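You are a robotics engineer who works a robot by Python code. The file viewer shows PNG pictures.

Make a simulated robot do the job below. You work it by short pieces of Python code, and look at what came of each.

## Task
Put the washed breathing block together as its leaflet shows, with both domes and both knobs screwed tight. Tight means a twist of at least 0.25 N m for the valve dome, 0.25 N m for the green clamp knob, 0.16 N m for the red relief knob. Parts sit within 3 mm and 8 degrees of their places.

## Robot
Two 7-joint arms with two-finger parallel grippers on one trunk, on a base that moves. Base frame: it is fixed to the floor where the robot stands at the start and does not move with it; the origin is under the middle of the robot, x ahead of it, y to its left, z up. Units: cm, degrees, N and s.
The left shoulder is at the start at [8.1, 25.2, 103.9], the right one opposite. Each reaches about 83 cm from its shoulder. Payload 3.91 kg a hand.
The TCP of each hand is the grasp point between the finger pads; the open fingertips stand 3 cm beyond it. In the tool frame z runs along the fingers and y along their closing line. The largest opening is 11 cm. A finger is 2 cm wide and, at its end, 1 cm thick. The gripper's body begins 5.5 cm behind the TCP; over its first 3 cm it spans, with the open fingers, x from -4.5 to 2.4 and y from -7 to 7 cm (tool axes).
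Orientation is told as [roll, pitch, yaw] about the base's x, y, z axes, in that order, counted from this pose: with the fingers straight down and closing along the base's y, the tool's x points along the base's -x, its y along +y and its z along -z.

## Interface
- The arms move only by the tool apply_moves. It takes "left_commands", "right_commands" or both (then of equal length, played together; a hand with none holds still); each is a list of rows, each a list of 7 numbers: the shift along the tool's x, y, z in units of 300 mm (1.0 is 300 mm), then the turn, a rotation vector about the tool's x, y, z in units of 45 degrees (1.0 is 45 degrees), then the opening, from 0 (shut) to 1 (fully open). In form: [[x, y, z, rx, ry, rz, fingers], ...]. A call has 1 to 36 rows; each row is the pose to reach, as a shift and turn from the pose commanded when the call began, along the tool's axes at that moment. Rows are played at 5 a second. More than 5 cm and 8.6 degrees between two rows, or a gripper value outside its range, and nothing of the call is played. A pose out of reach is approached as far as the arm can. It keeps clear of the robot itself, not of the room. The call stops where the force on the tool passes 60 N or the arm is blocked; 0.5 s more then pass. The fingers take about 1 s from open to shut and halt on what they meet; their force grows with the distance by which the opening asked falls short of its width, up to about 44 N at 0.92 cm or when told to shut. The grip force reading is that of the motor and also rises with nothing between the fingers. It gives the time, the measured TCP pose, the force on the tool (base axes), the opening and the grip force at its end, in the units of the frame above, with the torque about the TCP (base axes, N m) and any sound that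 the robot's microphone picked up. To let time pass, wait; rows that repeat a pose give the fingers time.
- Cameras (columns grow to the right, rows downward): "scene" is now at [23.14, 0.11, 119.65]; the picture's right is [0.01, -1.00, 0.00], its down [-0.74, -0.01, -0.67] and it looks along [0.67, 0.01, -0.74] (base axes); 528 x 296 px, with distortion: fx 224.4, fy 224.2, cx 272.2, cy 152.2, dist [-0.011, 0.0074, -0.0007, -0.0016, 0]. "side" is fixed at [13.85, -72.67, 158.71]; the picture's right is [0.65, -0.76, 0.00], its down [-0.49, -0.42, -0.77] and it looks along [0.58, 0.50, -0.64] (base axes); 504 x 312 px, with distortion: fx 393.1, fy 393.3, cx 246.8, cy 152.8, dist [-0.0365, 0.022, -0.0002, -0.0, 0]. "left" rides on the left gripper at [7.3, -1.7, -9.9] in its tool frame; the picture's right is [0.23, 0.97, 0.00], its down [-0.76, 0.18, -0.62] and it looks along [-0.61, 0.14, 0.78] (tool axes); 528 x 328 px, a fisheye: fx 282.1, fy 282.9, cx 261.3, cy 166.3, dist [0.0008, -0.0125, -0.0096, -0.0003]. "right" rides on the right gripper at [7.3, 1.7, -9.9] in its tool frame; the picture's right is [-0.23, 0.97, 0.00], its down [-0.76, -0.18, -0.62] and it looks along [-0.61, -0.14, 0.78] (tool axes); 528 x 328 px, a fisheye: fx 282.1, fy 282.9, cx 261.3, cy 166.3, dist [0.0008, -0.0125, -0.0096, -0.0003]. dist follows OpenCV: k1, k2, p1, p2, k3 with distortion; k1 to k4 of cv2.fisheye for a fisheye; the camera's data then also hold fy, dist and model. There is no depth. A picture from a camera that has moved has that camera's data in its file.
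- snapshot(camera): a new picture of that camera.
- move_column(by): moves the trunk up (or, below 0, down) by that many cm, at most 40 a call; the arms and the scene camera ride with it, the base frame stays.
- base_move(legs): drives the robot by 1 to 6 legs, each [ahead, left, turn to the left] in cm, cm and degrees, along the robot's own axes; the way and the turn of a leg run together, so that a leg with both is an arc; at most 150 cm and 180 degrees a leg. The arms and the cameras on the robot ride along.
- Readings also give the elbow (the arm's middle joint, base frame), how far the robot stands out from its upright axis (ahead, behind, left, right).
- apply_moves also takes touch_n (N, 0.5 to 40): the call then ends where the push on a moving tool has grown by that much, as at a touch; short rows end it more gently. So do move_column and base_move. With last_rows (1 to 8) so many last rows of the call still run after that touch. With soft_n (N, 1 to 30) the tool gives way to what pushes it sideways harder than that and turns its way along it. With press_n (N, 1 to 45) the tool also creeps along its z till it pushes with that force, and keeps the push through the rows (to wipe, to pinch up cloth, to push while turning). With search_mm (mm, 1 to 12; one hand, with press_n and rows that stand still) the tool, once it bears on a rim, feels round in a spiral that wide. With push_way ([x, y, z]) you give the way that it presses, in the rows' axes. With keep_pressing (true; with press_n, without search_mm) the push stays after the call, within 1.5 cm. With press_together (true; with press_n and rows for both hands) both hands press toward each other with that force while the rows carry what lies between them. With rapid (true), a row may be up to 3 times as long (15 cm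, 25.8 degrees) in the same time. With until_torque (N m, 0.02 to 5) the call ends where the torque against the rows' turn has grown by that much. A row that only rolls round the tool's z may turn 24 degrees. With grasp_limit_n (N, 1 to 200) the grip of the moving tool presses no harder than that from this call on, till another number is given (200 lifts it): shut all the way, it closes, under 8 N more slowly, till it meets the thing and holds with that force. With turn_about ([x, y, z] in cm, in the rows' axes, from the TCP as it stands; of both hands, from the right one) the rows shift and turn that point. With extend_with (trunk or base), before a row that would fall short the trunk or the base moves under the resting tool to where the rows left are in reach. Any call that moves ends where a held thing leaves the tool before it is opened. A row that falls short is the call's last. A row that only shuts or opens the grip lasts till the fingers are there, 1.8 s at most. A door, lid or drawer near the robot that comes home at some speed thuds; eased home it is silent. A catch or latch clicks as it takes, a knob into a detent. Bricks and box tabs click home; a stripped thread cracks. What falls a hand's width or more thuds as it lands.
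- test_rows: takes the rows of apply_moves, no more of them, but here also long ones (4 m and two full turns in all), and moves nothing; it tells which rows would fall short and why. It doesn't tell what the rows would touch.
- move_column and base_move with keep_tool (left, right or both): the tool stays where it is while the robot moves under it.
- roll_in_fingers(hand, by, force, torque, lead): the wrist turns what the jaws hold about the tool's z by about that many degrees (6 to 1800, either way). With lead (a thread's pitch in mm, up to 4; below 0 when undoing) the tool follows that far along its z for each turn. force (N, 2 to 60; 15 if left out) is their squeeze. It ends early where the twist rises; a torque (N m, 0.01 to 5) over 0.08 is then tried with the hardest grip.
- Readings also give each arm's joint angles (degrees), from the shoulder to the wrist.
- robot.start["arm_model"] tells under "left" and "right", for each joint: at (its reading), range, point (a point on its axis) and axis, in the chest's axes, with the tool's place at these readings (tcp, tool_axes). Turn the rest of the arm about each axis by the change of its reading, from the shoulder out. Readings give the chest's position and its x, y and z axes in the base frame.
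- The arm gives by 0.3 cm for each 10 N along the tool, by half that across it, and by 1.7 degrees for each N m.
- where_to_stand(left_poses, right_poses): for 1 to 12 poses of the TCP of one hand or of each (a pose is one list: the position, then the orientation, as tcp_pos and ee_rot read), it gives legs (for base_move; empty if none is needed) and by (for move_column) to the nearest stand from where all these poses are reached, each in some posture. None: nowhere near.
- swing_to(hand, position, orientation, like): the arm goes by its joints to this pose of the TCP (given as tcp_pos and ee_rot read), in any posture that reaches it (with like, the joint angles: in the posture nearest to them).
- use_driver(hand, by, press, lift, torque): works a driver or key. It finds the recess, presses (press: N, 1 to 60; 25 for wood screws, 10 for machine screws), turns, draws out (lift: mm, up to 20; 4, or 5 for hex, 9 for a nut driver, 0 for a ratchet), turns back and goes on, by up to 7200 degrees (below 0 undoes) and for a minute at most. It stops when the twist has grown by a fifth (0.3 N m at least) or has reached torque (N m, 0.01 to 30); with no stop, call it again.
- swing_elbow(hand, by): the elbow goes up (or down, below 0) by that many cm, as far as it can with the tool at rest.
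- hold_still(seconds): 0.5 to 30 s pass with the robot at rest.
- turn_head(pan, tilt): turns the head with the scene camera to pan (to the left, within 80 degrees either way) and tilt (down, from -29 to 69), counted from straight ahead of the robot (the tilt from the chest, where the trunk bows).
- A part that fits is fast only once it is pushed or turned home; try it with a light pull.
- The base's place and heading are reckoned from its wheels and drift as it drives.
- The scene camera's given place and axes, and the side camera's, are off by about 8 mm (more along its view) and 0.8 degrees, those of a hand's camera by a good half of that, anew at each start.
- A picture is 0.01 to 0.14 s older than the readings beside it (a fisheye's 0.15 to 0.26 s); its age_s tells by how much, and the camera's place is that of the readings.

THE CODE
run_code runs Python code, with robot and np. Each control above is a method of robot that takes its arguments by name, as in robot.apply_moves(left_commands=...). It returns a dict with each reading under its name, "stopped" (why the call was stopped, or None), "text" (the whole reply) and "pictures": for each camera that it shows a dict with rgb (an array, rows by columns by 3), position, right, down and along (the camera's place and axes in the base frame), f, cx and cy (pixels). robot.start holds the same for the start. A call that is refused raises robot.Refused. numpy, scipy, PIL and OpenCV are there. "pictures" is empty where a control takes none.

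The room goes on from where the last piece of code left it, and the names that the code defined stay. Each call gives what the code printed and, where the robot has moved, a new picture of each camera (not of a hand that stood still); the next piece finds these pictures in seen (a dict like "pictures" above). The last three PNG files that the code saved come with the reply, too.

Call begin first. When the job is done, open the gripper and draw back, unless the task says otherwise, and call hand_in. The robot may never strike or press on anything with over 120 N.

Request:
begin()

```text
The code runs in /workdir/runs/start0.
clock: 0.0
left_tcp_pos: [49.9, 11.71, 110.28]
left_ee_rot: [-0.1, 0.0, 0.1]
left_wrist_force: [1.1, 0.4, -0.3]
left_ft_torque: [-0.03, 0.01, -0.01]
left_gripper_width: 11.02
left_grip_force: 0.0
left_joint angles: [143.5, 24.2, -73.1, 86.4, -71.7, 115.2, -110.9]
left_elbow: [37.4, 36.17, 115.05]
right_tcp_pos: [32.86, -28.13, 115.6]
right_ee_rot: [-0.1, 0.0, 0.0]
right_wrist_force: [-0.7, -0.3, 0.7]
right_ft_torque: [-0.02, -0.04, 0.03]
right_gripper_width: 11.0
right_grip_force: 0.0
right_joint angles: [34.3, 133.6, 38.6, 115.0, 145.7, -97.3, 44.5]
right_elbow: [10.07, -47.82, 128.03]
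trunk travel left (down, up): [-30.0, 21.4]
robot x, y, heading: [-0.09, -0.13, 0.1]
stands out: [54.7, 31.6, 43.7, 56.1]
chest position: [6.41, 0.06, 104.98]
chest axes: [[0.8328, 0.0, -0.5536], [0.0, 1.0, 0.0], [0.5536, 0.0, 0.8328]]
head pan, tilt: [0.7, 47.6]
at 0 s; pictures: scene, right, left, side
```

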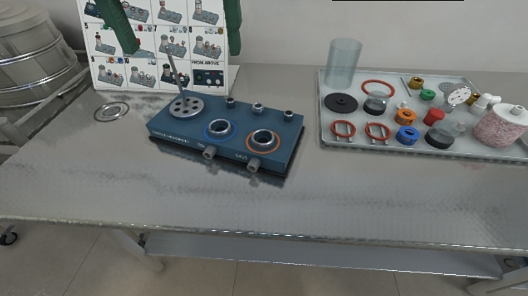

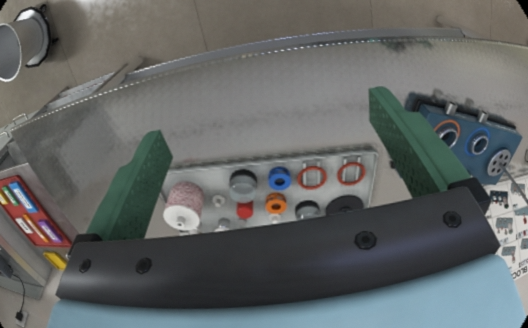

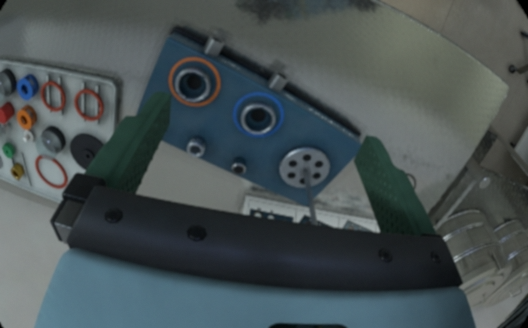

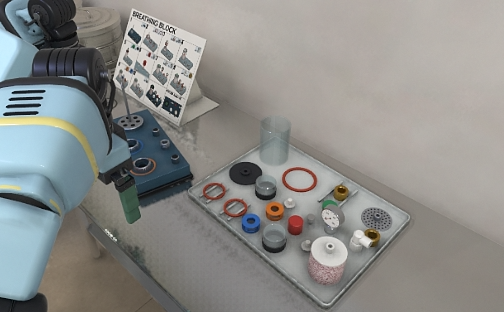

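```python
import numpy as np, cv2, json
from PIL import Image
s=robot.start
print(s.keys())
print(s['text'] if 'text' in s else '')
print(s['arm_model'])
for k,v in s['pictures'].items():
    print(k,{a:b for a,b in v.items() if a!='rgb'})
def save(name,img,sc=1,box=None):
    im=Image.fromarray(np.asarray(img).astype(np.uint8))
    if box: im=im.crop(box)
    if sc!=1: im=im.resize((int(im.width*sc),int(im.height*sc)),Image.LANCZOS)
    im.save(name)
save('a.png',s['pictures']['scene']['rgb'],3)
save('b.png',s['pictures']['side']['rgb'],3)
```

```text
dict_keys(['stopped', 'text', 'clock', 'left_tcp_pos', 'left_ee_rot', 'left_wrist_force', 'left_ft_torque', 'left_gripper_width', 'left_grip_force', 'left_joint angles', 'left_elbow', 'right_tcp_pos', 'right_ee_rot', 'right_wrist_force', 'right_ft_torque', 'right_gripper_width', 'right_grip_force', 'right_joint angles', 'right_elbow', 'trunk travel left (down, up)', 'robot x, y, heading', 'stands out', 'chest position', 'chest axes', 'head pan, tilt', 'pictures', 'arm_model'])
clock: 0.0
left_tcp_pos: [49.9, 11.71, 110.28]
left_ee_rot: [-0.1, 0.0, 0.1]
left_wrist_force: [1.1, 0.4, -0.3]
left_ft_torque: [-0.03, 0.01, -0.01]
left_gripper_width: 11.02
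left_grip_force: 0.0
left_joint angles: [143.5, 24.2, -73.1, 86.4, -71.7, 115.2, -110.9]
left_elbow: [37.4, 36.17, 115.05]
right_tcp_pos: [32.86, -28.13, 115.6]
right_ee_rot: [-0.1, 0.0, 0.0]
right_wrist_force: [-0.7, -0.3, 0.7]
right_ft_torque: [-0.02, -0.04, 0.03]
right_gripper_width: 11.0
right_grip_force: 0.0
right_joint angles: [34.3, 133.6, 38.6, 115.0, 145.7, -97.3, 44.5]
right_elbow: [10.07, -47.82, 128.03]
trunk travel left (down, up): [-30.0, 21.4]
robot x, y, heading: [-0.09, -0.13, 0.1]
stands out: [54.7, 31.6, 43.7, 56.1]
chest position: [6.41, 0.06, 104.98]
chest axes: [[0.8328, 0.0, -0.5536], [0.0, 1.0, 0.0], [0.5536, 0.0, 0.8328]]
head pan, tilt: [0.7, 47.6]
{'left': {'at': [143.53, 24.23, -73.13, 86.4, -71.67, 115.16, -110.91], 'range': [[-66.0, 170.0], [-23.0, 147.0], [-147.0, 147.0], [2.0, 144.0], [-164.0, 164.0], [-115.0, 115.0], [-172.0, 172.0]], 'point': [[2.0, 18.2, 0.0], [2.0, 25.2, 0.0], [7.41, 29.3, 7.32], [20.04, 36.24, 25.87], [22.0, 29.33, 33.22], [22.71, 11.67, 44.36], [25.75, 11.67, 39.78]], 'axis': [[0.0, -1.0, 0.0], [-0.8042, 0.0, 0.5944], [-0.542, -0.4104, -0.7333], [0.8404, -0.2646, -0.473], [-0.0341, 0.8452, -0.5334], [0.7778, 0.3576, 0.5169], [-0.5536, 0.0002, 0.8328]], 'slides': [False, False, False, False, False, False, False], 'tcp': [33.23, 11.67, 28.54], 'tool_axes': [[-0.8328, -0.0008, -0.5536], [-0.0006, 1.0, -0.0006], [0.5536, -0.0002, -0.8328]]}, 'right': {'at': [34.32, 133.56, 38.57, 114.95, 145.68, -97.32, 44.49], 'range': [[-66.0, 170.0], [-23.0, 147.0], [-147.0, 147.0], [2.0, 144.0], [-164.0, 164.0], [-115.0, 115.0], [-172.0, 172.0]], 'point': [[2.0, -18.2, 0.0], [2.0, -25.2, 0.0], [-1.88, -32.44, 5.68], [-9.76, -48.03, 21.38], [-5.22, -42.62, 28.85], [5.61, -28.1, 39.25], [8.66, -28.1, 34.68]], 'axis': [[0.0, -1.0, 0.0],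 [-0.8259, 0.0, -0.5638], [-0.3885, -0.7247, 0.5691], [-0.8344, 0.5388, 0.1165], [0.5185, 0.6952, 0.4979], [0.5835, -0.7132, 0.3884], [0.554, -0.0001, -0.8325]], 'slides': [False, False, False, False, False, False, False], 'tcp': [16.13, -28.1, 23.44], 'tool_axes': [[-0.8325, -0.0002, -0.554], [-0.0001, 1.0, -0.0002], [0.554, -0.0001, -0.8325]]}}
scene {'position': array([2.3140e+01, 1.1000e-01, 1.1965e+02]), 'right': array([ 0.0127, -0.9999,  0.    ]), 'down': array([-0.7386, -0.0094, -0.6741]), 'along': array([ 0.674 ,  0.0085, -0.7387]), 'f': 224.4, 'cx': 272.2, 'cy': 152.2, 'fy': 224.2, 'dist': array([-0.011 ,  0.0074, -0.0007, -0.0016,  0.    ]), 'model': 'radial', 'age_s': 0.041}
right {'position': array([ 25.36, -26.44, 125.37]), 'right': array([2.250e-01, 9.744e-01, 5.000e-04]), 'down': array([ 0.761 , -0.176 ,  0.6244]), 'along': array([ 0.6085, -0.1401, -0.7811]), 'f': 282.1, 'cx': 261.3, 'cy': 166.3, 'fy': 282.9, 'dist': array([ 0.0008, -0.0125, -0.0096, -0.0003]), 'model': 'fisheye', 'age_s': 0.176}
left {'position': array([ 42.58,   9.94, 120.12]), 'right': array([-0.2281,  0.9737,  0.0023]), 'down': array([0.7608, 0.1767, 0.6245]), 'along': array([ 0.6076,  0.1443, -0.7811]), 'f': 282.1, 'cx': 261.3, 'cy': 166.3, 'fy': 282.9, 'dist': array([ 0.0008, -0.0125, -0.0096, -0.0003]), 'model': 'fisheye', 'age_s': 0.198}
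side {'position': array([ 13.85, -72.67, 158.71]), 'right': array([ 0.6518, -0.7584,  0.    ]), 'down': array([-0.4857, -0.4174, -0.768 ]), 'along': array([ 0.5825,  0.5006, -0.6404]), 'f': 393.1, 'cx': 246.8, 'cy': 152.8, 'fy': 393.3, 'dist': array([-0.0365,  0.022 , -0.0002, -0.    ,  0.    ]), 'model': 'radial', 'age_s': 0.045}
at 0 s; pictures: a.png, b.png
```

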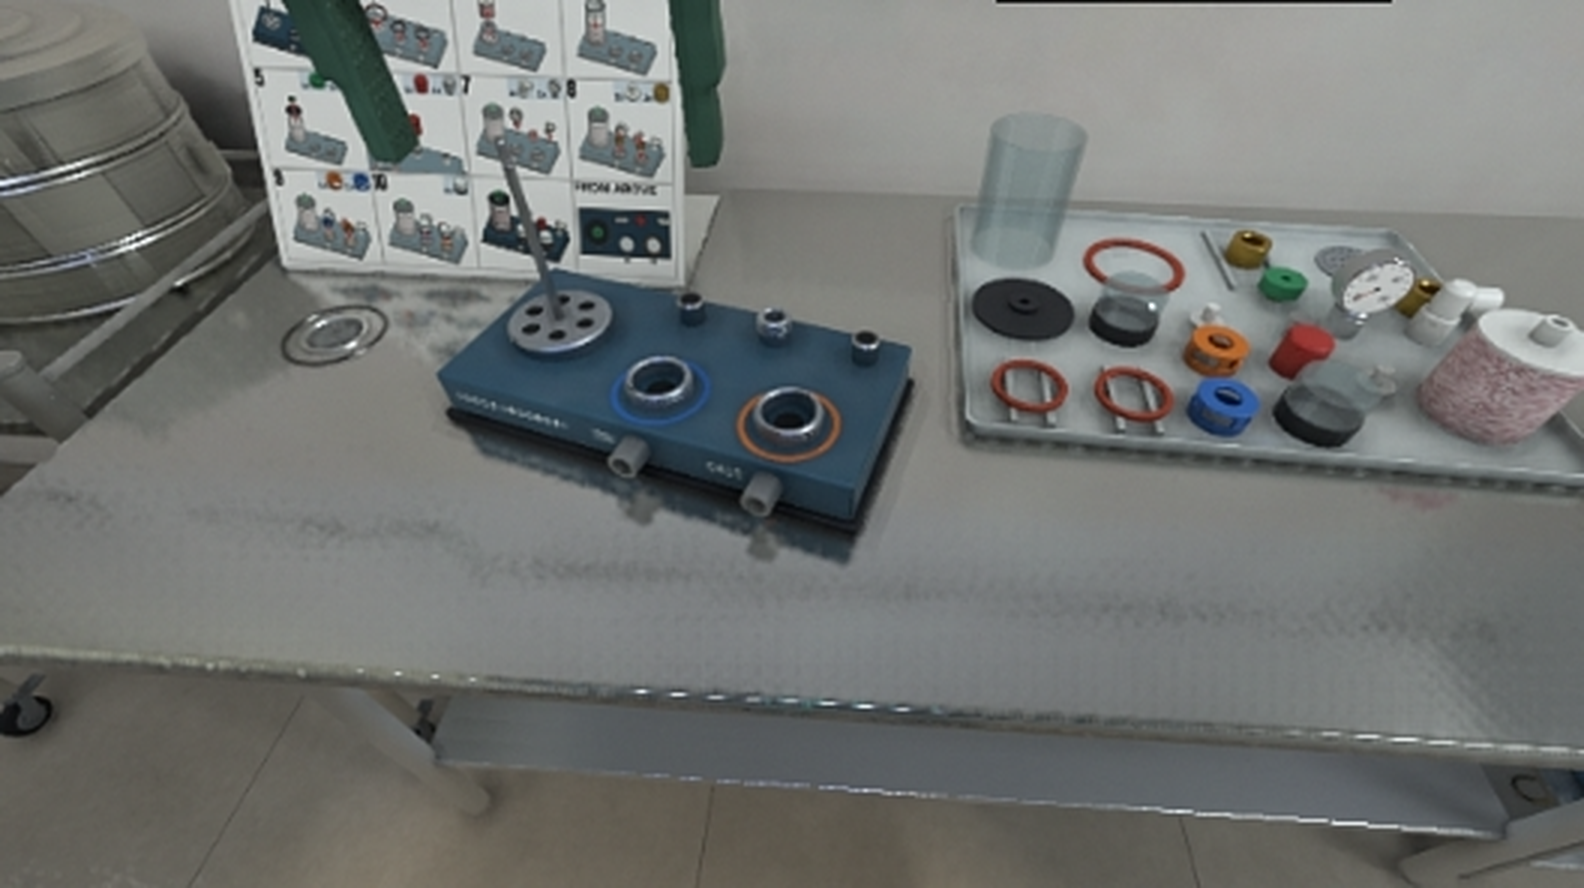

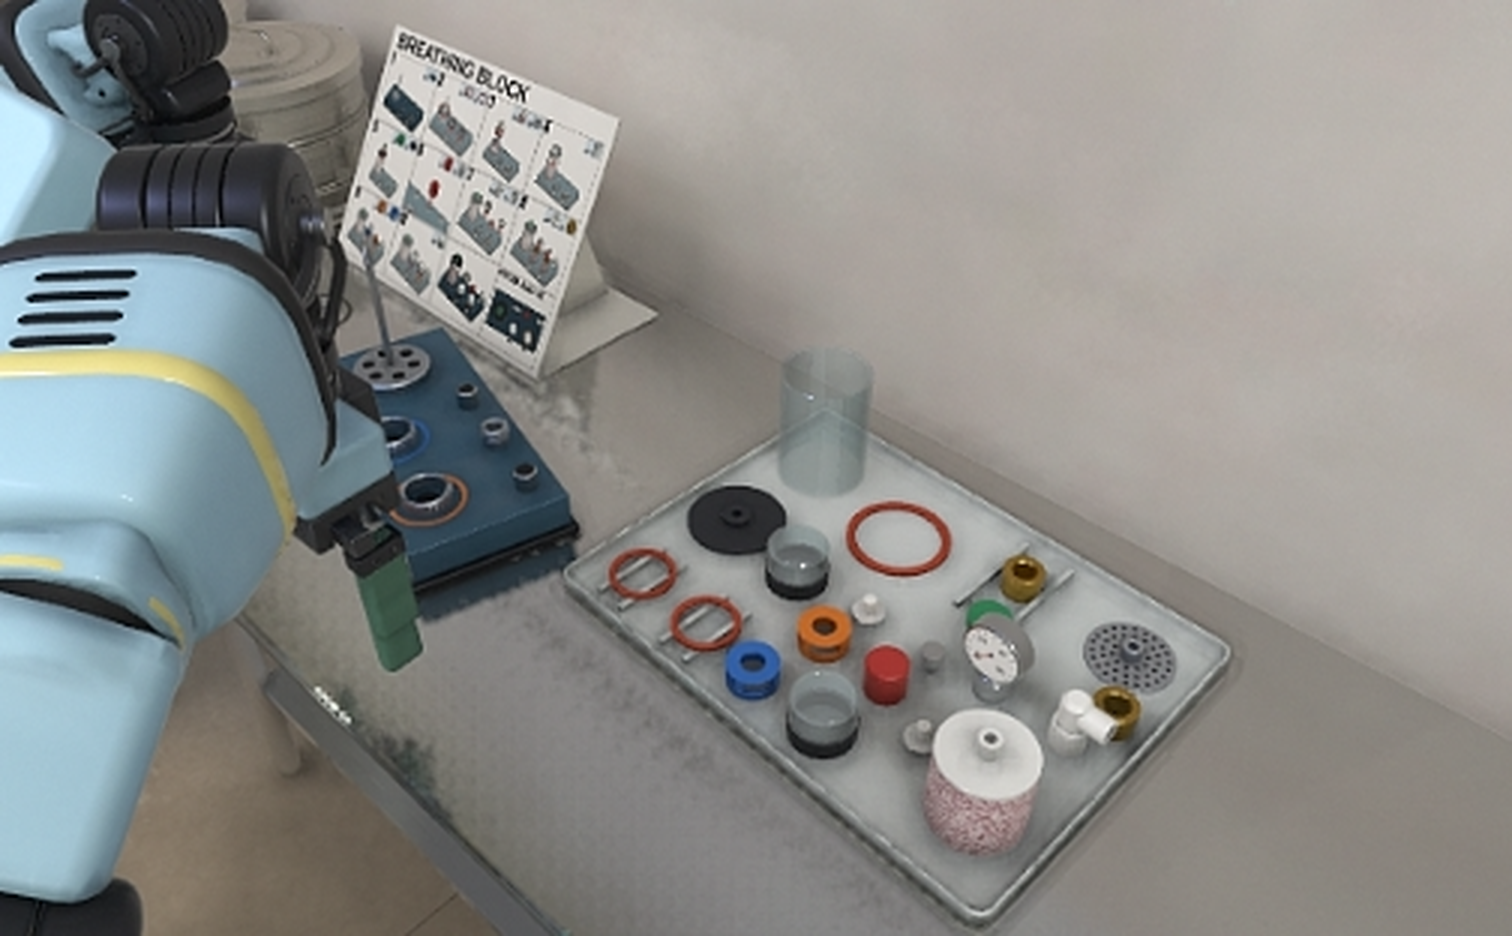

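```python
from scipy.spatial.transform import Rotation as Rot
np.set_printoptions(precision=2,suppress=True,linewidth=150)
R0=np.diag([-1.,1,-1])
def Rof(e): return Rot.from_euler('xyz',e,degrees=True).as_matrix()@R0
def eof(R): return Rot.from_matrix(R@R0).as_euler('xyz',degrees=True)
def camK(c): return np.array([[c['f'],0,c['cx']],[0,c.get('fy',c['f']),c['cy']],[0,0,1.]])
def camR(c): return np.array([c['right'],c['down'],c['along']],float).T
def ray(c,u,v):
    p=np.array([[[u,v]]],float)
    if c['model']=='fisheye':
        q=cv2.fisheye.undistortPoints(p,camK(c),np.array(c['dist'],float))[0,0]
    else: q=cv2.undistortPoints(p,camK(c),np.array(c['dist'],float))[0,0]
    d=camR(c)@np.array([q[0],q[1],1.]); return np.array(c['position'],float),d/np.linalg.norm(d)
def proj(c,P):
    P=np.atleast_2d(np.array(P,float)); Q=(P-np.array(c['position']))@camR(c)
    if c['model']=='fisheye':
        r=np.hypot(Q[:,0],Q[:,1])+1e-12; th=np.arctan2(r,Q[:,2]); k=c['dist']
        td=th*(1+k[0]*th**2+k[1]*th**4+k[2]*th**6+k[3]*th**8)
        return np.stack([c['cx']+c['f']*td*Q[:,0]/r,c['cy']+c['fy']*td*Q[:,1]/r],1)
    return cv2.projectPoints(Q.reshape(-1,1,3),np.zeros(3),np.zeros(3),camK(c),np.array(c['dist'],float))[0].reshape(-1,2)
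def onz(c,u,v,z):
    o,d=ray(c,u,v); return o+d*(z-o[2])/d[2]
def tri(obs):
    A=np.zeros((3,3));b=np.zeros(3);rs=[ray(*o) for o in obs]
    for o,d in rs:
        M=np.eye(3)-np.outer(d,d);A+=M;b+=M@o
    P=np.linalg.solve(A,b)
    return P,np.array([np.linalg.norm(np.cross(P-o,d)) for o,d in rs])
P0=s['pictures']
def T(a,b): return tri([(P0['scene'],a[0]/3-.33,a[1]/3-.33),(P0['side'],b[0]/3-.33,b[1]/3-.33)])
for n,a,b in [('orange seat',(790,411),(427,491)),('port3',(866,341),(526,471)),('port2',(773,318),(495,428)),('port1',(690,300),(467,391)),('rod base',(560,318),(391,364)),('rod top',(500,142),(364,232)),
 ('leaf BR',(683,283),(537,378)),('lid',(1023,301),(737,511)),('bigring',(1134,265),(899,538)),('blue',(1225,398),(753,662)),('orange',(1219,342),(824,626)),('red',(1308,335),(887,661)),('canister top',(1557,323),(990,738)),('tube top',(1037,130),(826,372)),('ring1',(1029,386),(643,574)),('ring2',(1134,393),(706,622)),('brass',(1250,239),(1024,570))]:
    print(n,*T(a,b))
```

```text
orange seat [56.81  2.39 87.22] [0.21 0.21]
port3 [64.12 -3.08 87.81] [0.09 0.09]
port2 [66.45  4.06 88.01] [0.23 0.23]
port1 [68.46 10.77 88.17] [0.28 0.28]
rod base [66.41 20.74 87.92] [0.2 0.2]
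rod top [ 67.1   21.33 101.97] [0.64 0.64]
leaf BR [79.7  13.81 82.3 ] [0.37 0.37]
lid [ 76.39 -18.37  83.25] [0.02 0.02]
bigring [ 84.4  -31.57  82.19] [0.03 0.03]
blue [ 62.92 -31.74  83.6 ] [0.07 0.07]
orange [ 69.77 -33.85  83.81] [0.03 0.03]
red [ 69.24 -40.64  84.99] [0. 0.]
canister top [ 63.7  -52.79  90.62] [0.22 0.22]
tube top [ 87.88 -19.57  93.97] [0.16 0.16]
ring1 [ 65.15 -16.88  82.55] [0.07 0.07]
ring2 [ 64.33 -25.25  82.71] [0.02 0.02]
brass [ 86.46 -43.43  84.08] [0.01 0.01]
at 0 s; pictures: none, as the robot has not moved
```

```python
ST=dict(s)
def upd(r):
    global ST
    for k,v in r.items():
        if k not in('pictures',): ST[k]=v
    return r
def pose(h): return np.array(ST[h+'_tcp_pos'],float),Rof(ST[h+'_ee_rot'])
GR={'left':1.0,'right':1.0}
def brief(r,hs=('left','right')):
    for h in hs:
        print(h,'pos',r.get(h+'_tcp_pos'),'rot',r.get(h+'_ee_rot'),'F',r.get(h+'_wrist_force'),'T',r.get(h+'_ft_torque'),'w',r.get(h+'_gripper_width'),'gf',r.get(h+'_grip_force'),'q',r.get(h+'_joint angles'))
    ex=[l for l in r['text'].split('\n') if not l.startswith(('left_','right_','clock','trunk travel','robot x','stands out','chest ','head pan'))]
    print('t',r.get('clock'),'stopped',r.get('stopped'),ex)
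def mkrows(h,wps,step=3.0,astep=7.0,base=None):
    p0,Ra=pose(h) if base is None else base
    rows=[];p,R,g=p0,Ra,GR[h]
    for (q,Q,gg) in wps:
        q=p if q is None else np.array(q,float); Q=R if Q is None else (Rof(Q) if np.shape(Q)==(3,) else Q); gg=g if gg is None else gg
        rv=Rot.from_matrix(R.T@Q).as_rotvec()
        n=max(1,int(np.ceil(max(np.linalg.norm(q-p)/step,np.degrees(np.linalg.norm(rv))/astep)-1e-6)))
        for i in range(1,n+1):
            t=i/n; pp=p+(q-p)*t; RR=R@Rot.from_rotvec(rv*t).as_matrix()
            rows.append(list(Ra.T@(pp-p0)/30)+list(np.degrees(Rot.from_matrix(Ra.T@RR).as_rotvec())/45)+[gg])
        p,R,g=q,Q,gg
    return [[float(x) for x in r] for r in rows]
def go(h,p=None,R=None,g=None,step=3.0,astep=7.0,hold=0,quiet=False,**kw):
    rows=mkrows(h,[(p,R,g)],step,astep)
    rows+= [rows[-1]]*hold
    r=upd(robot.apply_moves(**{h+'_commands':rows},**kw))
    GR[h]=rows[-1][6]
    if not quiet: brief(r,(h,))
    return r
def test(h,p,R):
    r=robot.test_rows(**{h+'_commands':mkrows(h,[(p,R,None)],5,8)})
    return r['text']
BR=np.array([79.7,13.81,82.3])
BL=onz(P0['scene'],285/3,268/3,82.3);print(BL)
print(T((257,72),(370,124)),T((668,76),(581,209)))
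r=robot.snapshot(camera='left');print(r.keys(),r['text'])
print(test('left',[70,28,112],[0,-35,0]))
```

```text
[82.31 54.49 82.3 ]
(array([87.2, 49.9, 98.8]), array([0.06, 0.06])) (array([88.96, 14.44, 98.42]), array([0.26, 0.26]))
dict_keys(['stopped', 'text', 'taken', 'pictures']) taken
every row is in reach
at 0 s; pictures: scene, side
```

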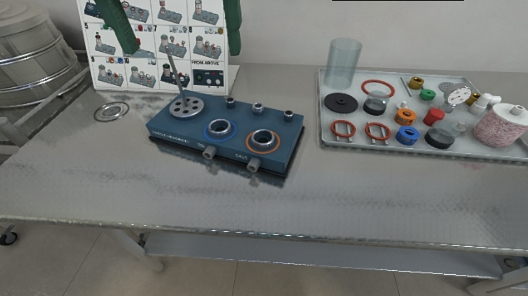

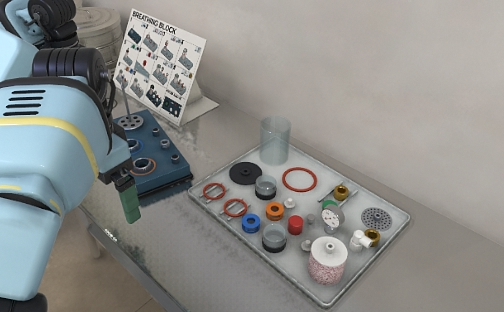

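```python
r=go('left',[70,34,113],[0,-42,0])
c=r['pictures']['left']
save('a.png',c['rgb'][::-1,::-1],3)
```

```text
left pos [70.19, 34.0, 112.95] rot [0.3, -42.0, -0.3] F [-0.4, 0.1, -0.8] T [0.01, 0.02, -0.01] w 11.02 gf 0.1 q [144.3, 43.4, -81.7, 72.3, -102.8, 79.2, -151.3]
t 2.8 stopped None ["left joints allow a turn about the tool's z of: [20.0, -330.0]"]
Traceback (most recent call last):
  File "code4", line 2, in <module>
    c=r['pictures']['left']
      ~~~~~~~~~~~~~^^^^^^^^
KeyError: 'left'
at 3 s; pictures: scene, left, side
```

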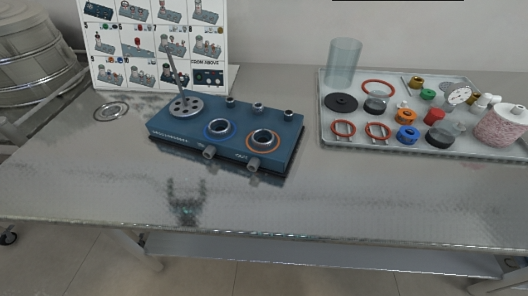

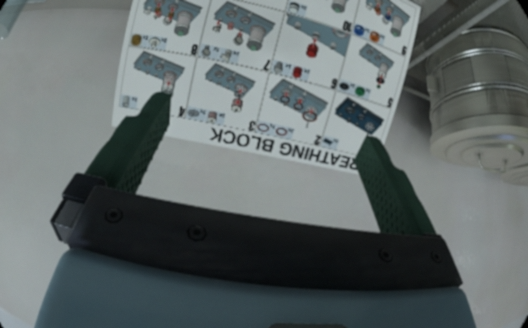

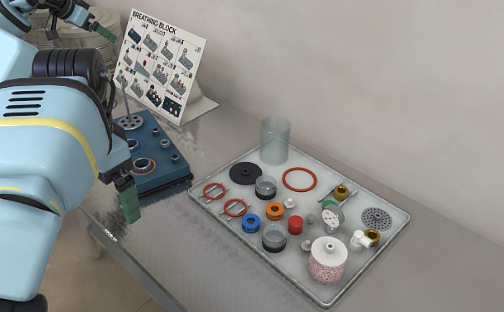

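```python
def snap(n): return robot.snapshot(camera=n)['pictures'][n]
c=snap('left');print({k:v for k,v in c.items() if k!='rgb'})
L1=c
save('a.png',c['rgb'][::-1,::-1],4,(80,130,440,328))
sc=snap('scene')
save('b.png',sc['rgb'],8,(70,0,240,100))
```

```text
{'position': array([ 58.1 ,  32.39, 115.46]), 'right': array([-0.17,  0.97, -0.15]), 'down': array([0.15, 0.17, 0.97]), 'along': array([ 0.97,  0.14, -0.18]), 'f': 282.1, 'cx': 261.3, 'cy': 166.3, 'fy': 282.9, 'dist': array([ 0.  , -0.01, -0.01, -0.  ]), 'model': 'fisheye', 'age_s': 0.19}
at 3 s; pictures: a.png, b.png
```

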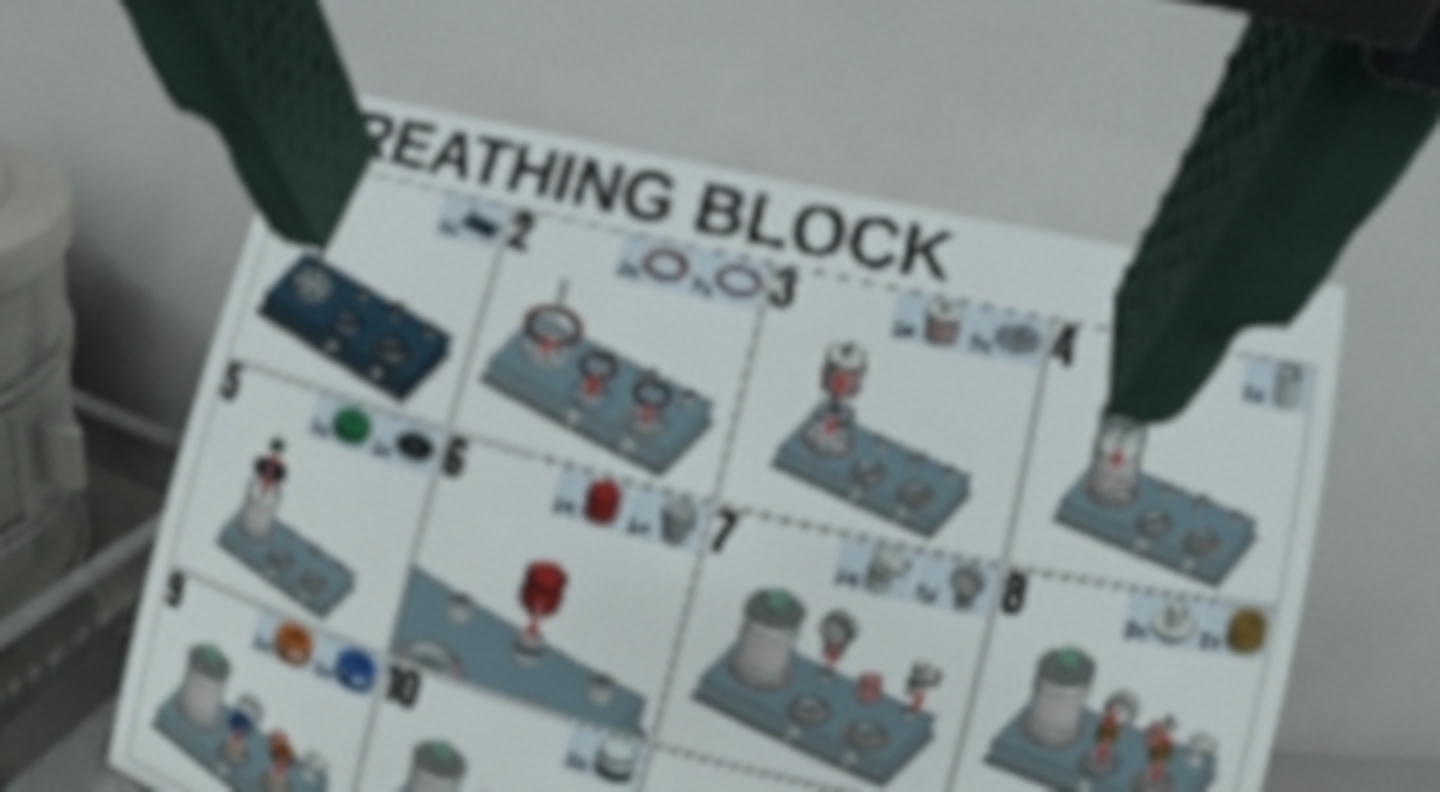

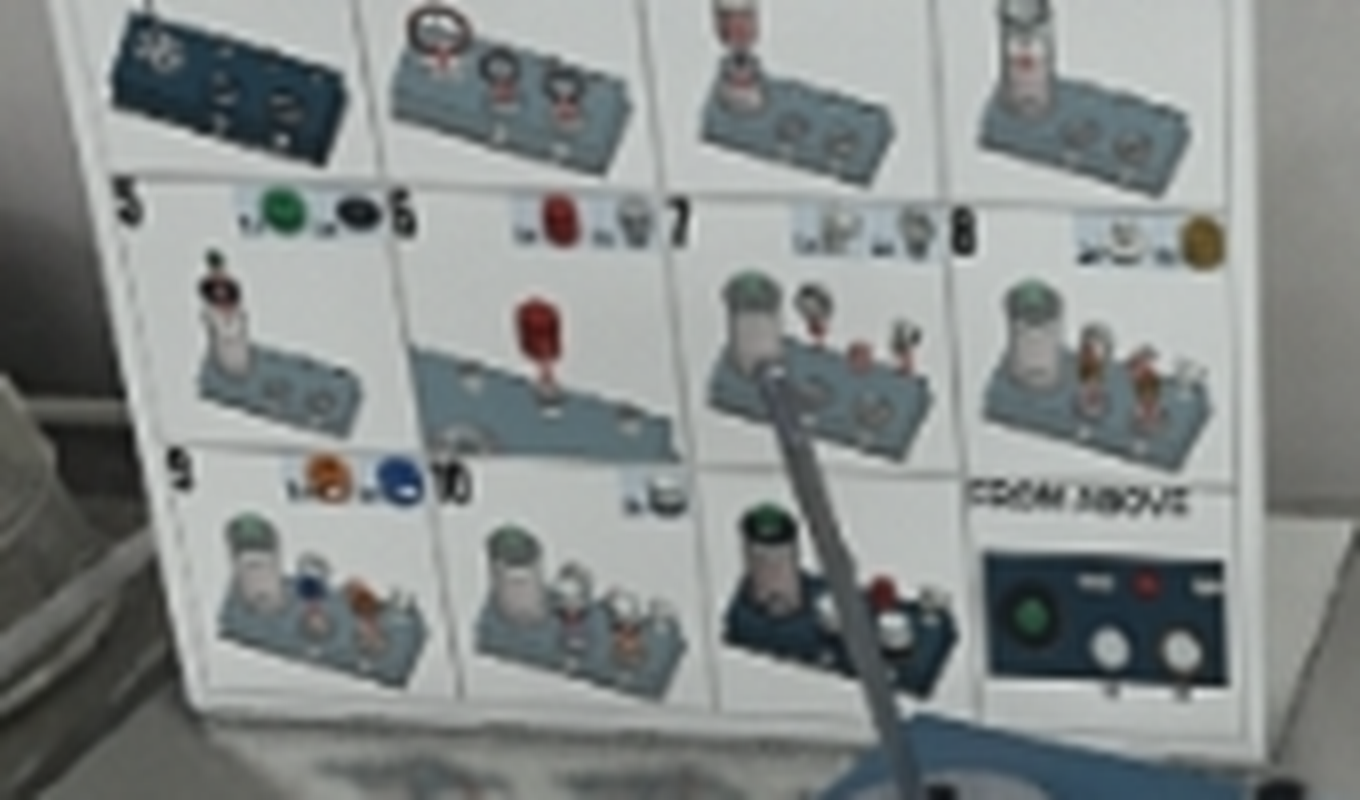

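```python
def fl(x,y,box=(80,130),sc=4): # pixel of the flipped, cropped, enlarged picture -> raw pixel
    return 527-(box[0]+(x+.5)/sc-.5),327-(box[1]+(y+.5)/sc-.5)
def s8(x,y): return 70+(x+.5)/8-.5,(y+.5)/8-.5
pts=[]
for a,b in [((447,433),(383,183)),((704,506),(660,193)),((1003,568),(942,203)),((381,668),(430,455)),((648,746),(695,466)),((215,360),(107,177)),((108,765),(190,708))]:
    P,e=tri([(L1,*fl(*a)),(sc,*s8(*b))]);print(P,e);pts.append(P)
print(tri([(L1,*fl(1343,288)),(P0['side'],621/3,119/3)]))
```

```text
[93.16 45.96 96.53] [0.89 0.89]
[93.99 36.41 95.83] [0.95 0.95]
[93.3  25.74 95.86] [0.77 0.77]
[87.71 45.68 89.26] [1. 1.]
[88.78 36.3  88.33] [0.86 0.86]
[91.51 54.83 97.39] [1. 1.]
[83.22 56.33 81.85] [0.58 0.58]
(array([ 96.55,  15.25, 106.18]), array([0.21, 0.21]))
at 3 s; pictures: none, as the robot has not moved
```

```python
for nm,L,Rr in [('leaf',[[86,25,100,0,-20,0]],None),('tube',None,[[88,-19.5,92,0,0,0]]),('sieve',None,[[87,-53,84,0,0,0]]),('rodR',None,[[66.4,20.7,116,0,0,0]]),('rodL',[[66.4,20.7,116,0,0,0]],None),('tubeL',[[88,-19.5,92,0,0,0]],None),('seatR',None,[[57,2,88,0,0,0],[59,12,88,0,0,0],[63,-32,84,0,0,0]])]:
    kw={}
    if L: kw['left_poses']=L
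    if Rr: kw['right_poses']=Rr
    print(nm,robot.where_to_stand(**kw)['text'])
print(test('right',[70,-33,90],[0,0,0]))
print(onz(sc,272,232,81),onz(sc,0,216,81),onz(sc,520,250,81),onz(sc,160,270,0))
r=upd(robot.turn_head(pan=0,tilt=69));brief(r,())
c=snap('scene');save('a.png',c['rgb'],2);HD=c;print(c['position'],c['along'])
```

```text
leaf legs: [[22.5, 0.0, 0.0]]
by: 0.0
tube legs: [[30.0, 0.0, 0.0]]
by: 0.0
sieve legs: [[30.0, -15.0, 0.0]]
by: 0.0
rodR legs: [[22.5, 22.5, 0.0]]
by: 10.0
rodL legs: [[15.0, 0.0, 0.0]]
by: 10.0
tubeL legs: [[30.0, -37.5, 0.0]]
by: 0.0
seatR legs: [[15.0, 7.5, 0.0]]
by: 0.0
right hand would fall short: row 10 (row 10: joint 2 at its end (1 is at the shoulder); short by 3.9 cm and 0.0 degrees; another posture of the arm reaches the last pose; with extend_with the robot looks for a place from which the rows are in reach)
[39.32  0.33 81.  ] [41.74 50.23 81.  ] [ 36.7 -41.1  81. ] [53.58 55.17  0.  ]
t 4.0 stopped None []
[ 20.54  -0.01 116.78] [ 0.36 -0.   -0.93]
at 4 s; pictures: scene, side, a.png
```

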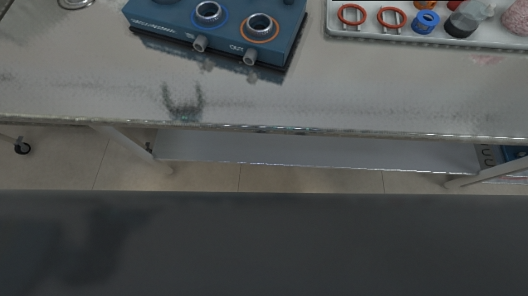

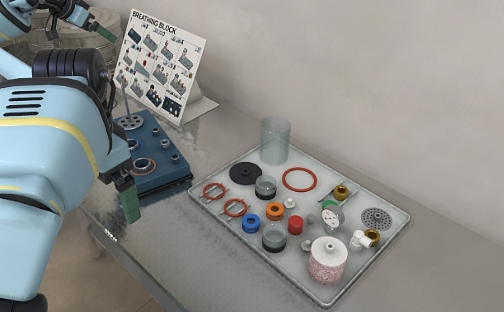

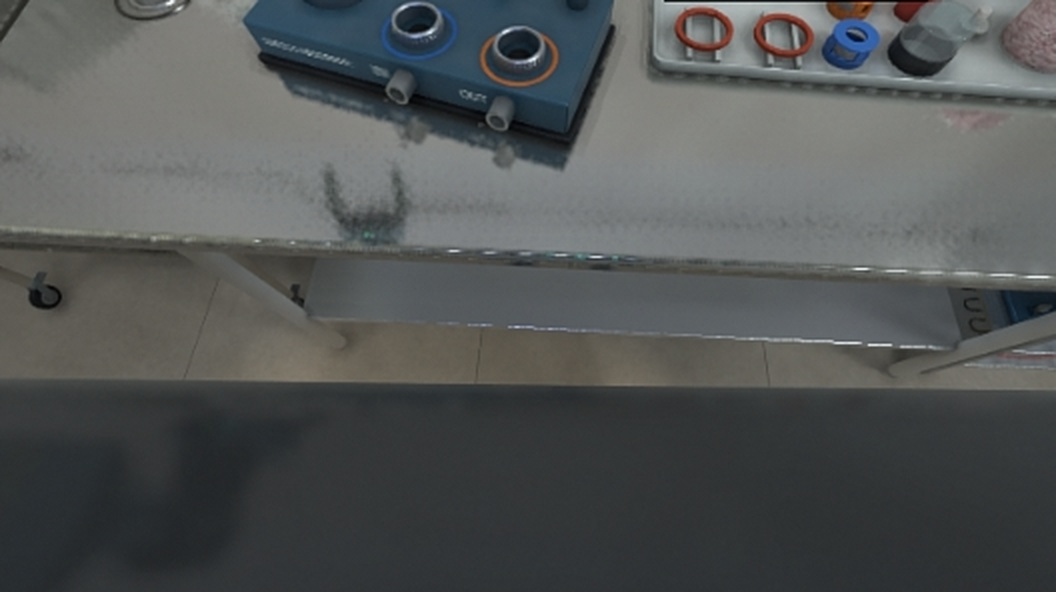

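```python
upd(robot.turn_head(pan=0,tilt=47))
print(test('right',[32,-34,112],[0,0,70]))
r=go('right',[32,-34,112],[0,0,70])
c=snap('right');RB=c;save('a.png',c['rgb'],3);print(c['position'])
```

```text
every row is in reach
right pos [31.84, -33.93, 111.87] rot [-0.1, -0.4, 70.0] F [-0.3, 0.2, 0.1] T [-0.01, 0.0, 0.0] w 11.0 gf 0.1 q [27.4, 114.7, 48.3, 120.3, 134.2, -107.7, -20.1]
t 8.0 stopped None ["right joints allow a turn about the tool's z of: [220.0, -160.0]"]
[ 27.81 -40.32 121.74]
at 8 s; pictures: scene, right, side, a.png
```

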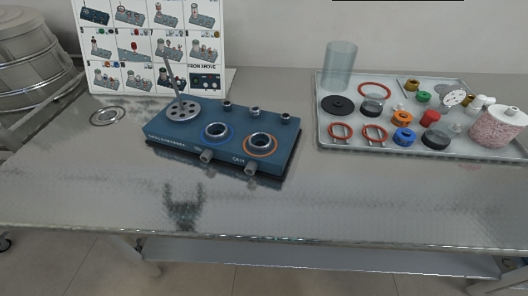

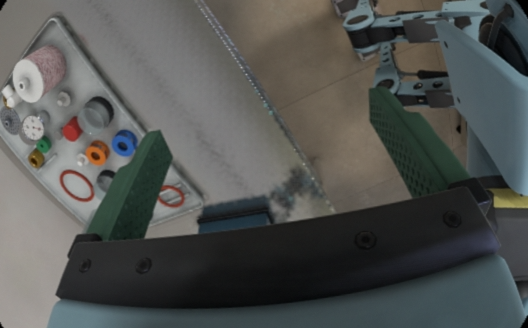

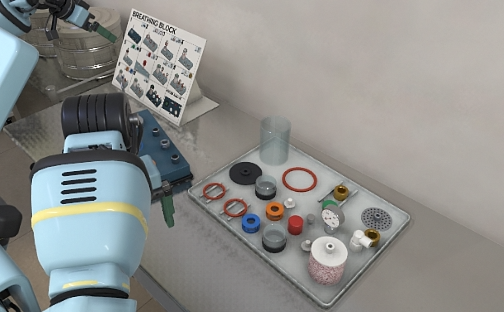

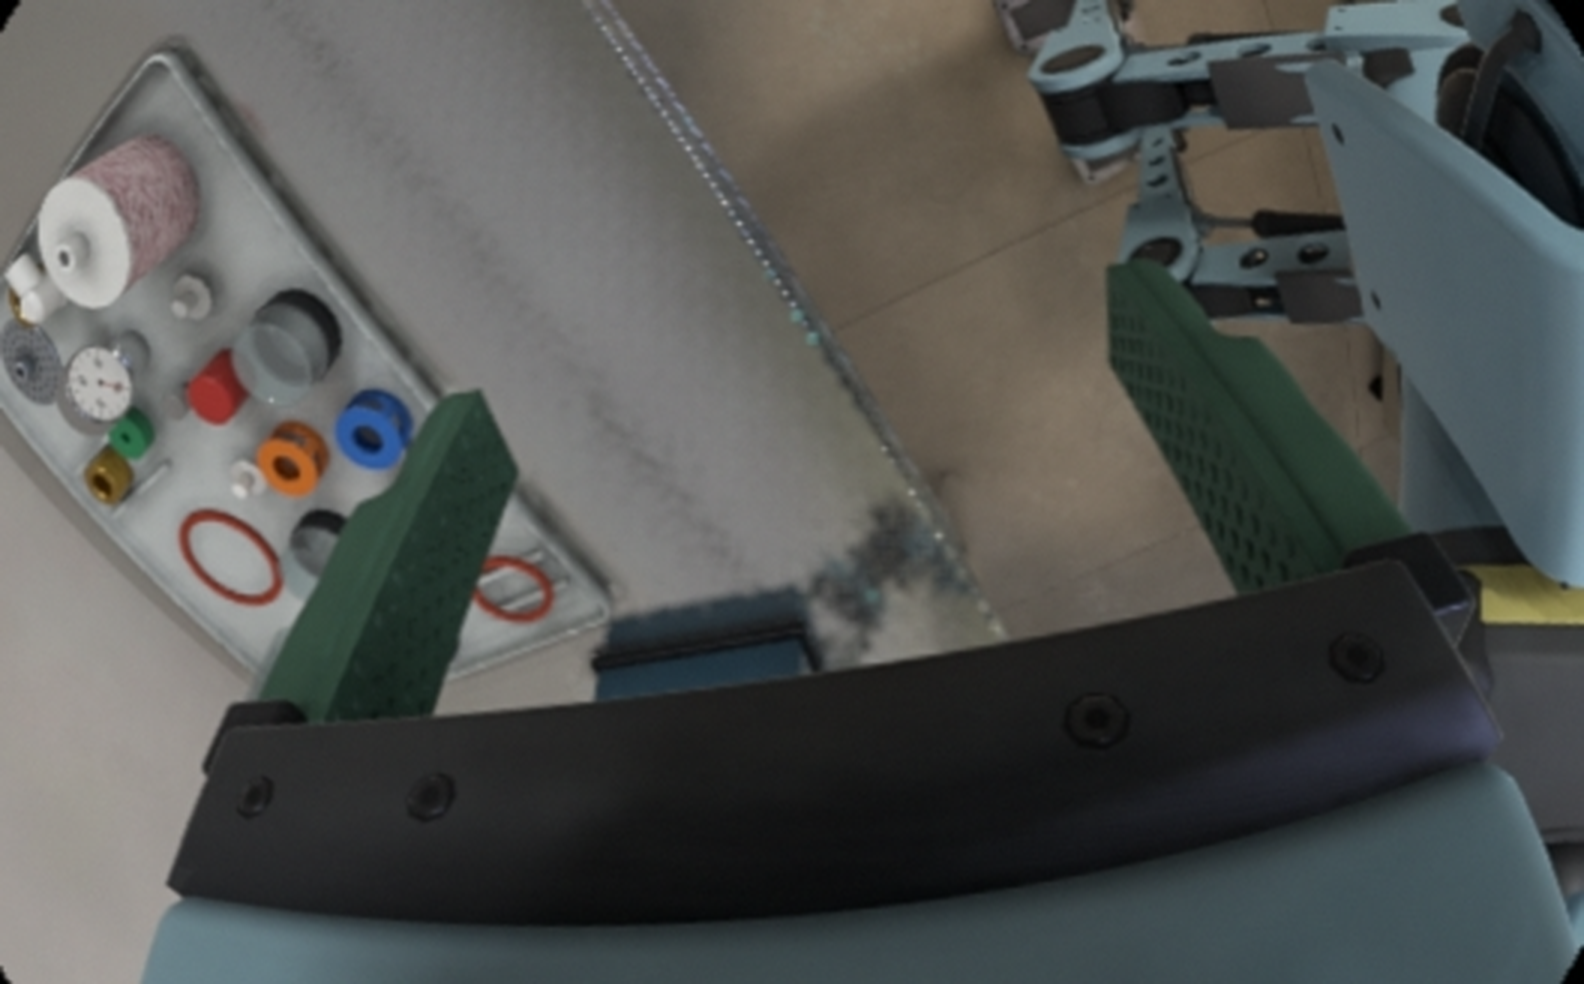

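```python
for nm,uv in [('rknee',(1035/3,85/3)),('lknee',(1120/3,260/3)),('toeR',(1010/3,35/3)),('toeR2',(1085/3,180/3)),('chest low',(1308/3,70/3)),('hip',(1330/3,30/3))]:
    print(nm,[onz(RB,*uv,z) for z in (0,30,45,60,80,90)])
print([onz(RB,*uv,81) for uv in [(590/3,0),(830/3,340/3),(1000/3,630/3)]])
for z in (10,15,20,25): print(z,onz(HD,305/2,318/2,z),onz(HD,955/2,346/2,z))
print(onz(HD,340/2,345/2,0),onz(HD,900/2,375/2,0))
print(ST['stands out'],ST['chest position'],ST['chest axes'])
```

```text
rknee [array([ 9.4 , -2.62, -0.  ]), array([ 13.94, -11.91,  30.  ]), array([ 16.21, -16.55,  45.  ]), array([ 18.47, -21.2 ,  60.  ]), array([ 21.5 , -27.39,  80.  ]), array([ 23.01, -30.49,  90.  ])]
lknee [array([ 9.19, 29.9 ,  0.  ]), array([13.78, 12.59, 30.  ]), array([16.07,  3.94, 45.  ]), array([18.37, -4.71, 60.  ]), array([ 21.43, -16.25,  80.  ]), array([ 22.96, -22.01,  90.  ])]
toeR [array([  9.15, -11.03,   0.  ]), array([ 13.75, -18.24,  30.  ]), array([ 16.05, -21.85,  45.  ]), array([ 18.35, -25.46,  60.  ]), array([ 21.41, -30.28,  80.  ]), array([ 22.95, -32.68,  90.  ])]
toeR2 [array([ 9.01, 14.54,  0.  ]), array([13.65,  1.02, 30.  ]), array([15.96, -5.74, 45.  ]), array([ 18.28, -12.5 ,  60.  ]), array([ 21.37, -21.51,  80.  ]), array([ 22.91, -26.02,  90.  ])]
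chest low [array([-34.58,  14.28,   0.  ]), array([-19.2 ,   0.83,  30.  ]), array([-11.52,  -5.9 ,  45.  ]), array([ -3.83, -12.63,  60.  ]), array([  6.42, -21.6 ,  80.  ]), array([ 11.54, -26.08,  90.  ])]
hip [array([-41.45,   9.53,  -0.  ]), array([-24.39,  -2.75,  30.  ]), array([-15.85,  -8.89,  45.  ]), array([ -7.32, -15.04,  60.  ]), array([  4.06, -23.23,  80.  ]), array([  9.75, -27.32,  90.  ])]
[array([ 37.15, -42.57,  81.  ]), array([ 37.64, -20.77,  81.  ]), array([39.23,  5.98, 81.  ])]
10 [58.54 60.38 10.  ] [  50.96 -102.06   10.  ]
15 [56.76 57.55 15.  ] [ 49.54 -97.28  15.  ]
20 [54.98 54.72 20.  ] [ 48.11 -92.5   20.  ]
25 [53.2 51.9 25. ] [ 46.69 -87.73  25.  ]
[54.36 55.1   0.  ] [ 45.89 -94.32   0.  ]
[72.8, 31.6, 52.9, 62.2] [6.42, 0.01, 104.84] [[0.832, 0.0, -0.5548], [0.0, 1.0, 0.0], [0.5548, 0.0, 0.832]]
at 8 s; pictures: none, as the robot has not moved
```

```python
go('left',[52,36,114],[0,-25,0])
r=upd(robot.base_move(legs=[[22,0,0]]));brief(r);print(r['text'])
c=snap('right');RB2=c;save('a.png',c['rgb'],2)
```

```text
left pos [51.76, 35.82, 114.07] rot [0.0, -25.4, -0.1] F [0.4, 0.4, -1.0] T [-0.06, 0.01, -0.03] w 11.02 gf 0.1 q [150.8, 59.7, -75.8, 98.9, -86.5, 105.5, -140.2]
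t 9.9 stopped None ["left joints allow a turn about the tool's z of: [30.0, -310.0]"]
left pos [75.42, 35.7, 114.2] rot [0.0, -25.2, 0.1] F [0.1, -0.3, -0.1] T [0.04, -0.01, -0.02] w 11.02 gf 0.0 q [150.8, 59.6, -75.8, 98.8, -86.5, 105.5, -140.3]
right pos [55.5, -34.08, 111.91] rot [0.0, -0.3, 69.9] F [0.1, 0.0, 0.9] T [0.0, -0.02, -0.01] w 11.0 gf 0.0 q [27.4, 114.8, 48.3, 120.2, 134.2, -107.7, -19.9]
t 11.9 stopped None []
clock: 11.9
left_tcp_pos: [75.42, 35.7, 114.2]
left_ee_rot: [0.0, -25.2, 0.1]
left_wrist_force: [0.1, -0.3, -0.1]
left_ft_torque: [0.04, -0.01, -0.02]
left_gripper_width: 11.02
left_grip_force: 0.0
left_joint angles: [150.8, 59.6, -75.8, 98.8, -86.5, 105.5, -140.3]
left_elbow: [48.32, 52.26, 113.49]
right_tcp_pos: [55.5, -34.08, 111.91]
right_ee_rot: [0.0, -0.3, 69.9]
right_wrist_force: [0.1, 0.0, 0.9]
right_ft_torque: [0.0, -0.02, -0.01]
right_gripper_width: 11.0
right_grip_force: 0.0
right_joint angles: [27.4, 114.8, 48.3, 120.2, 134.2, -107.7, -19.9]
right_elbow: [35.42, -54.62, 119.29]
trunk travel left (down, up): [-29.8, 21.6]
robot x, y, heading: [23.58, -0.46, -0.3]
stands out: [54.0, 31.5, 59.7, 62.2]
chest position: [30.02, -0.17, 104.77]
chest axes: [[0.8316, 0.0005, -0.5553], [-0.0007, 1.0, 0.0], [0.5553, 0.0004, 0.8316]]
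head pan, tilt: [0.0, 46.9]
at 12 s; pictures: scene, right, left, side, a.png
```

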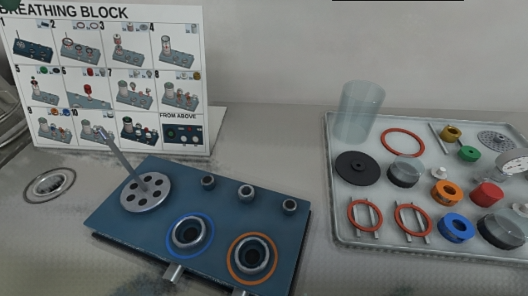

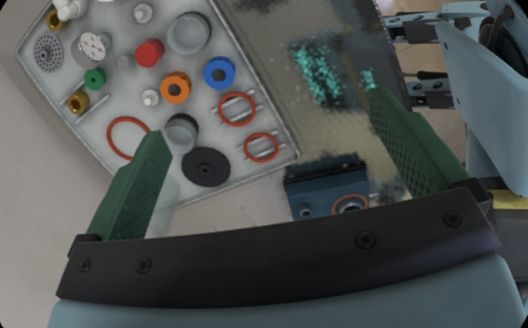

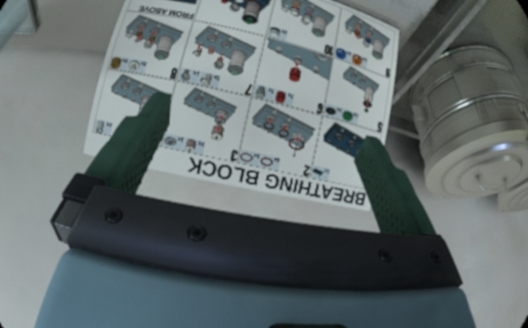

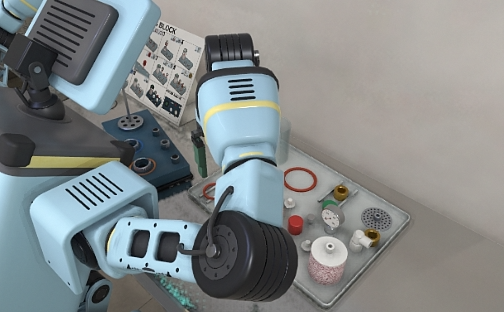

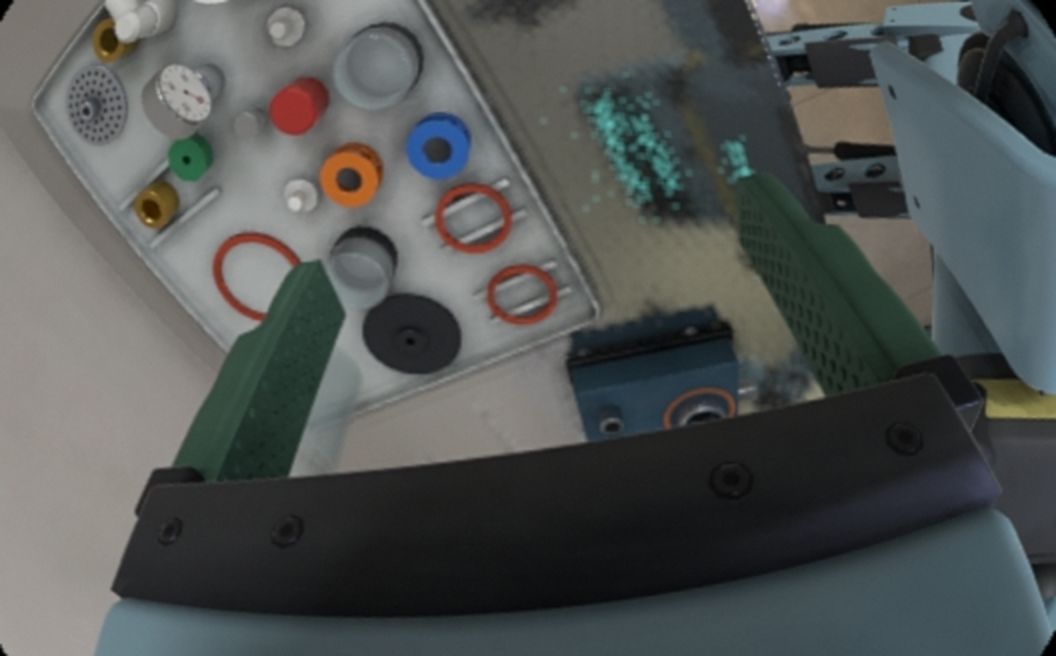

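```python
S2=snap('scene');save('a.png',S2['rgb'],6,(0,0,240,165))
L2=snap('left');save('b.png',L2['rgb'][::-1,::-1],4,(100,110,460,328))
```

```text
at 12 s; pictures: a.png, b.png
```

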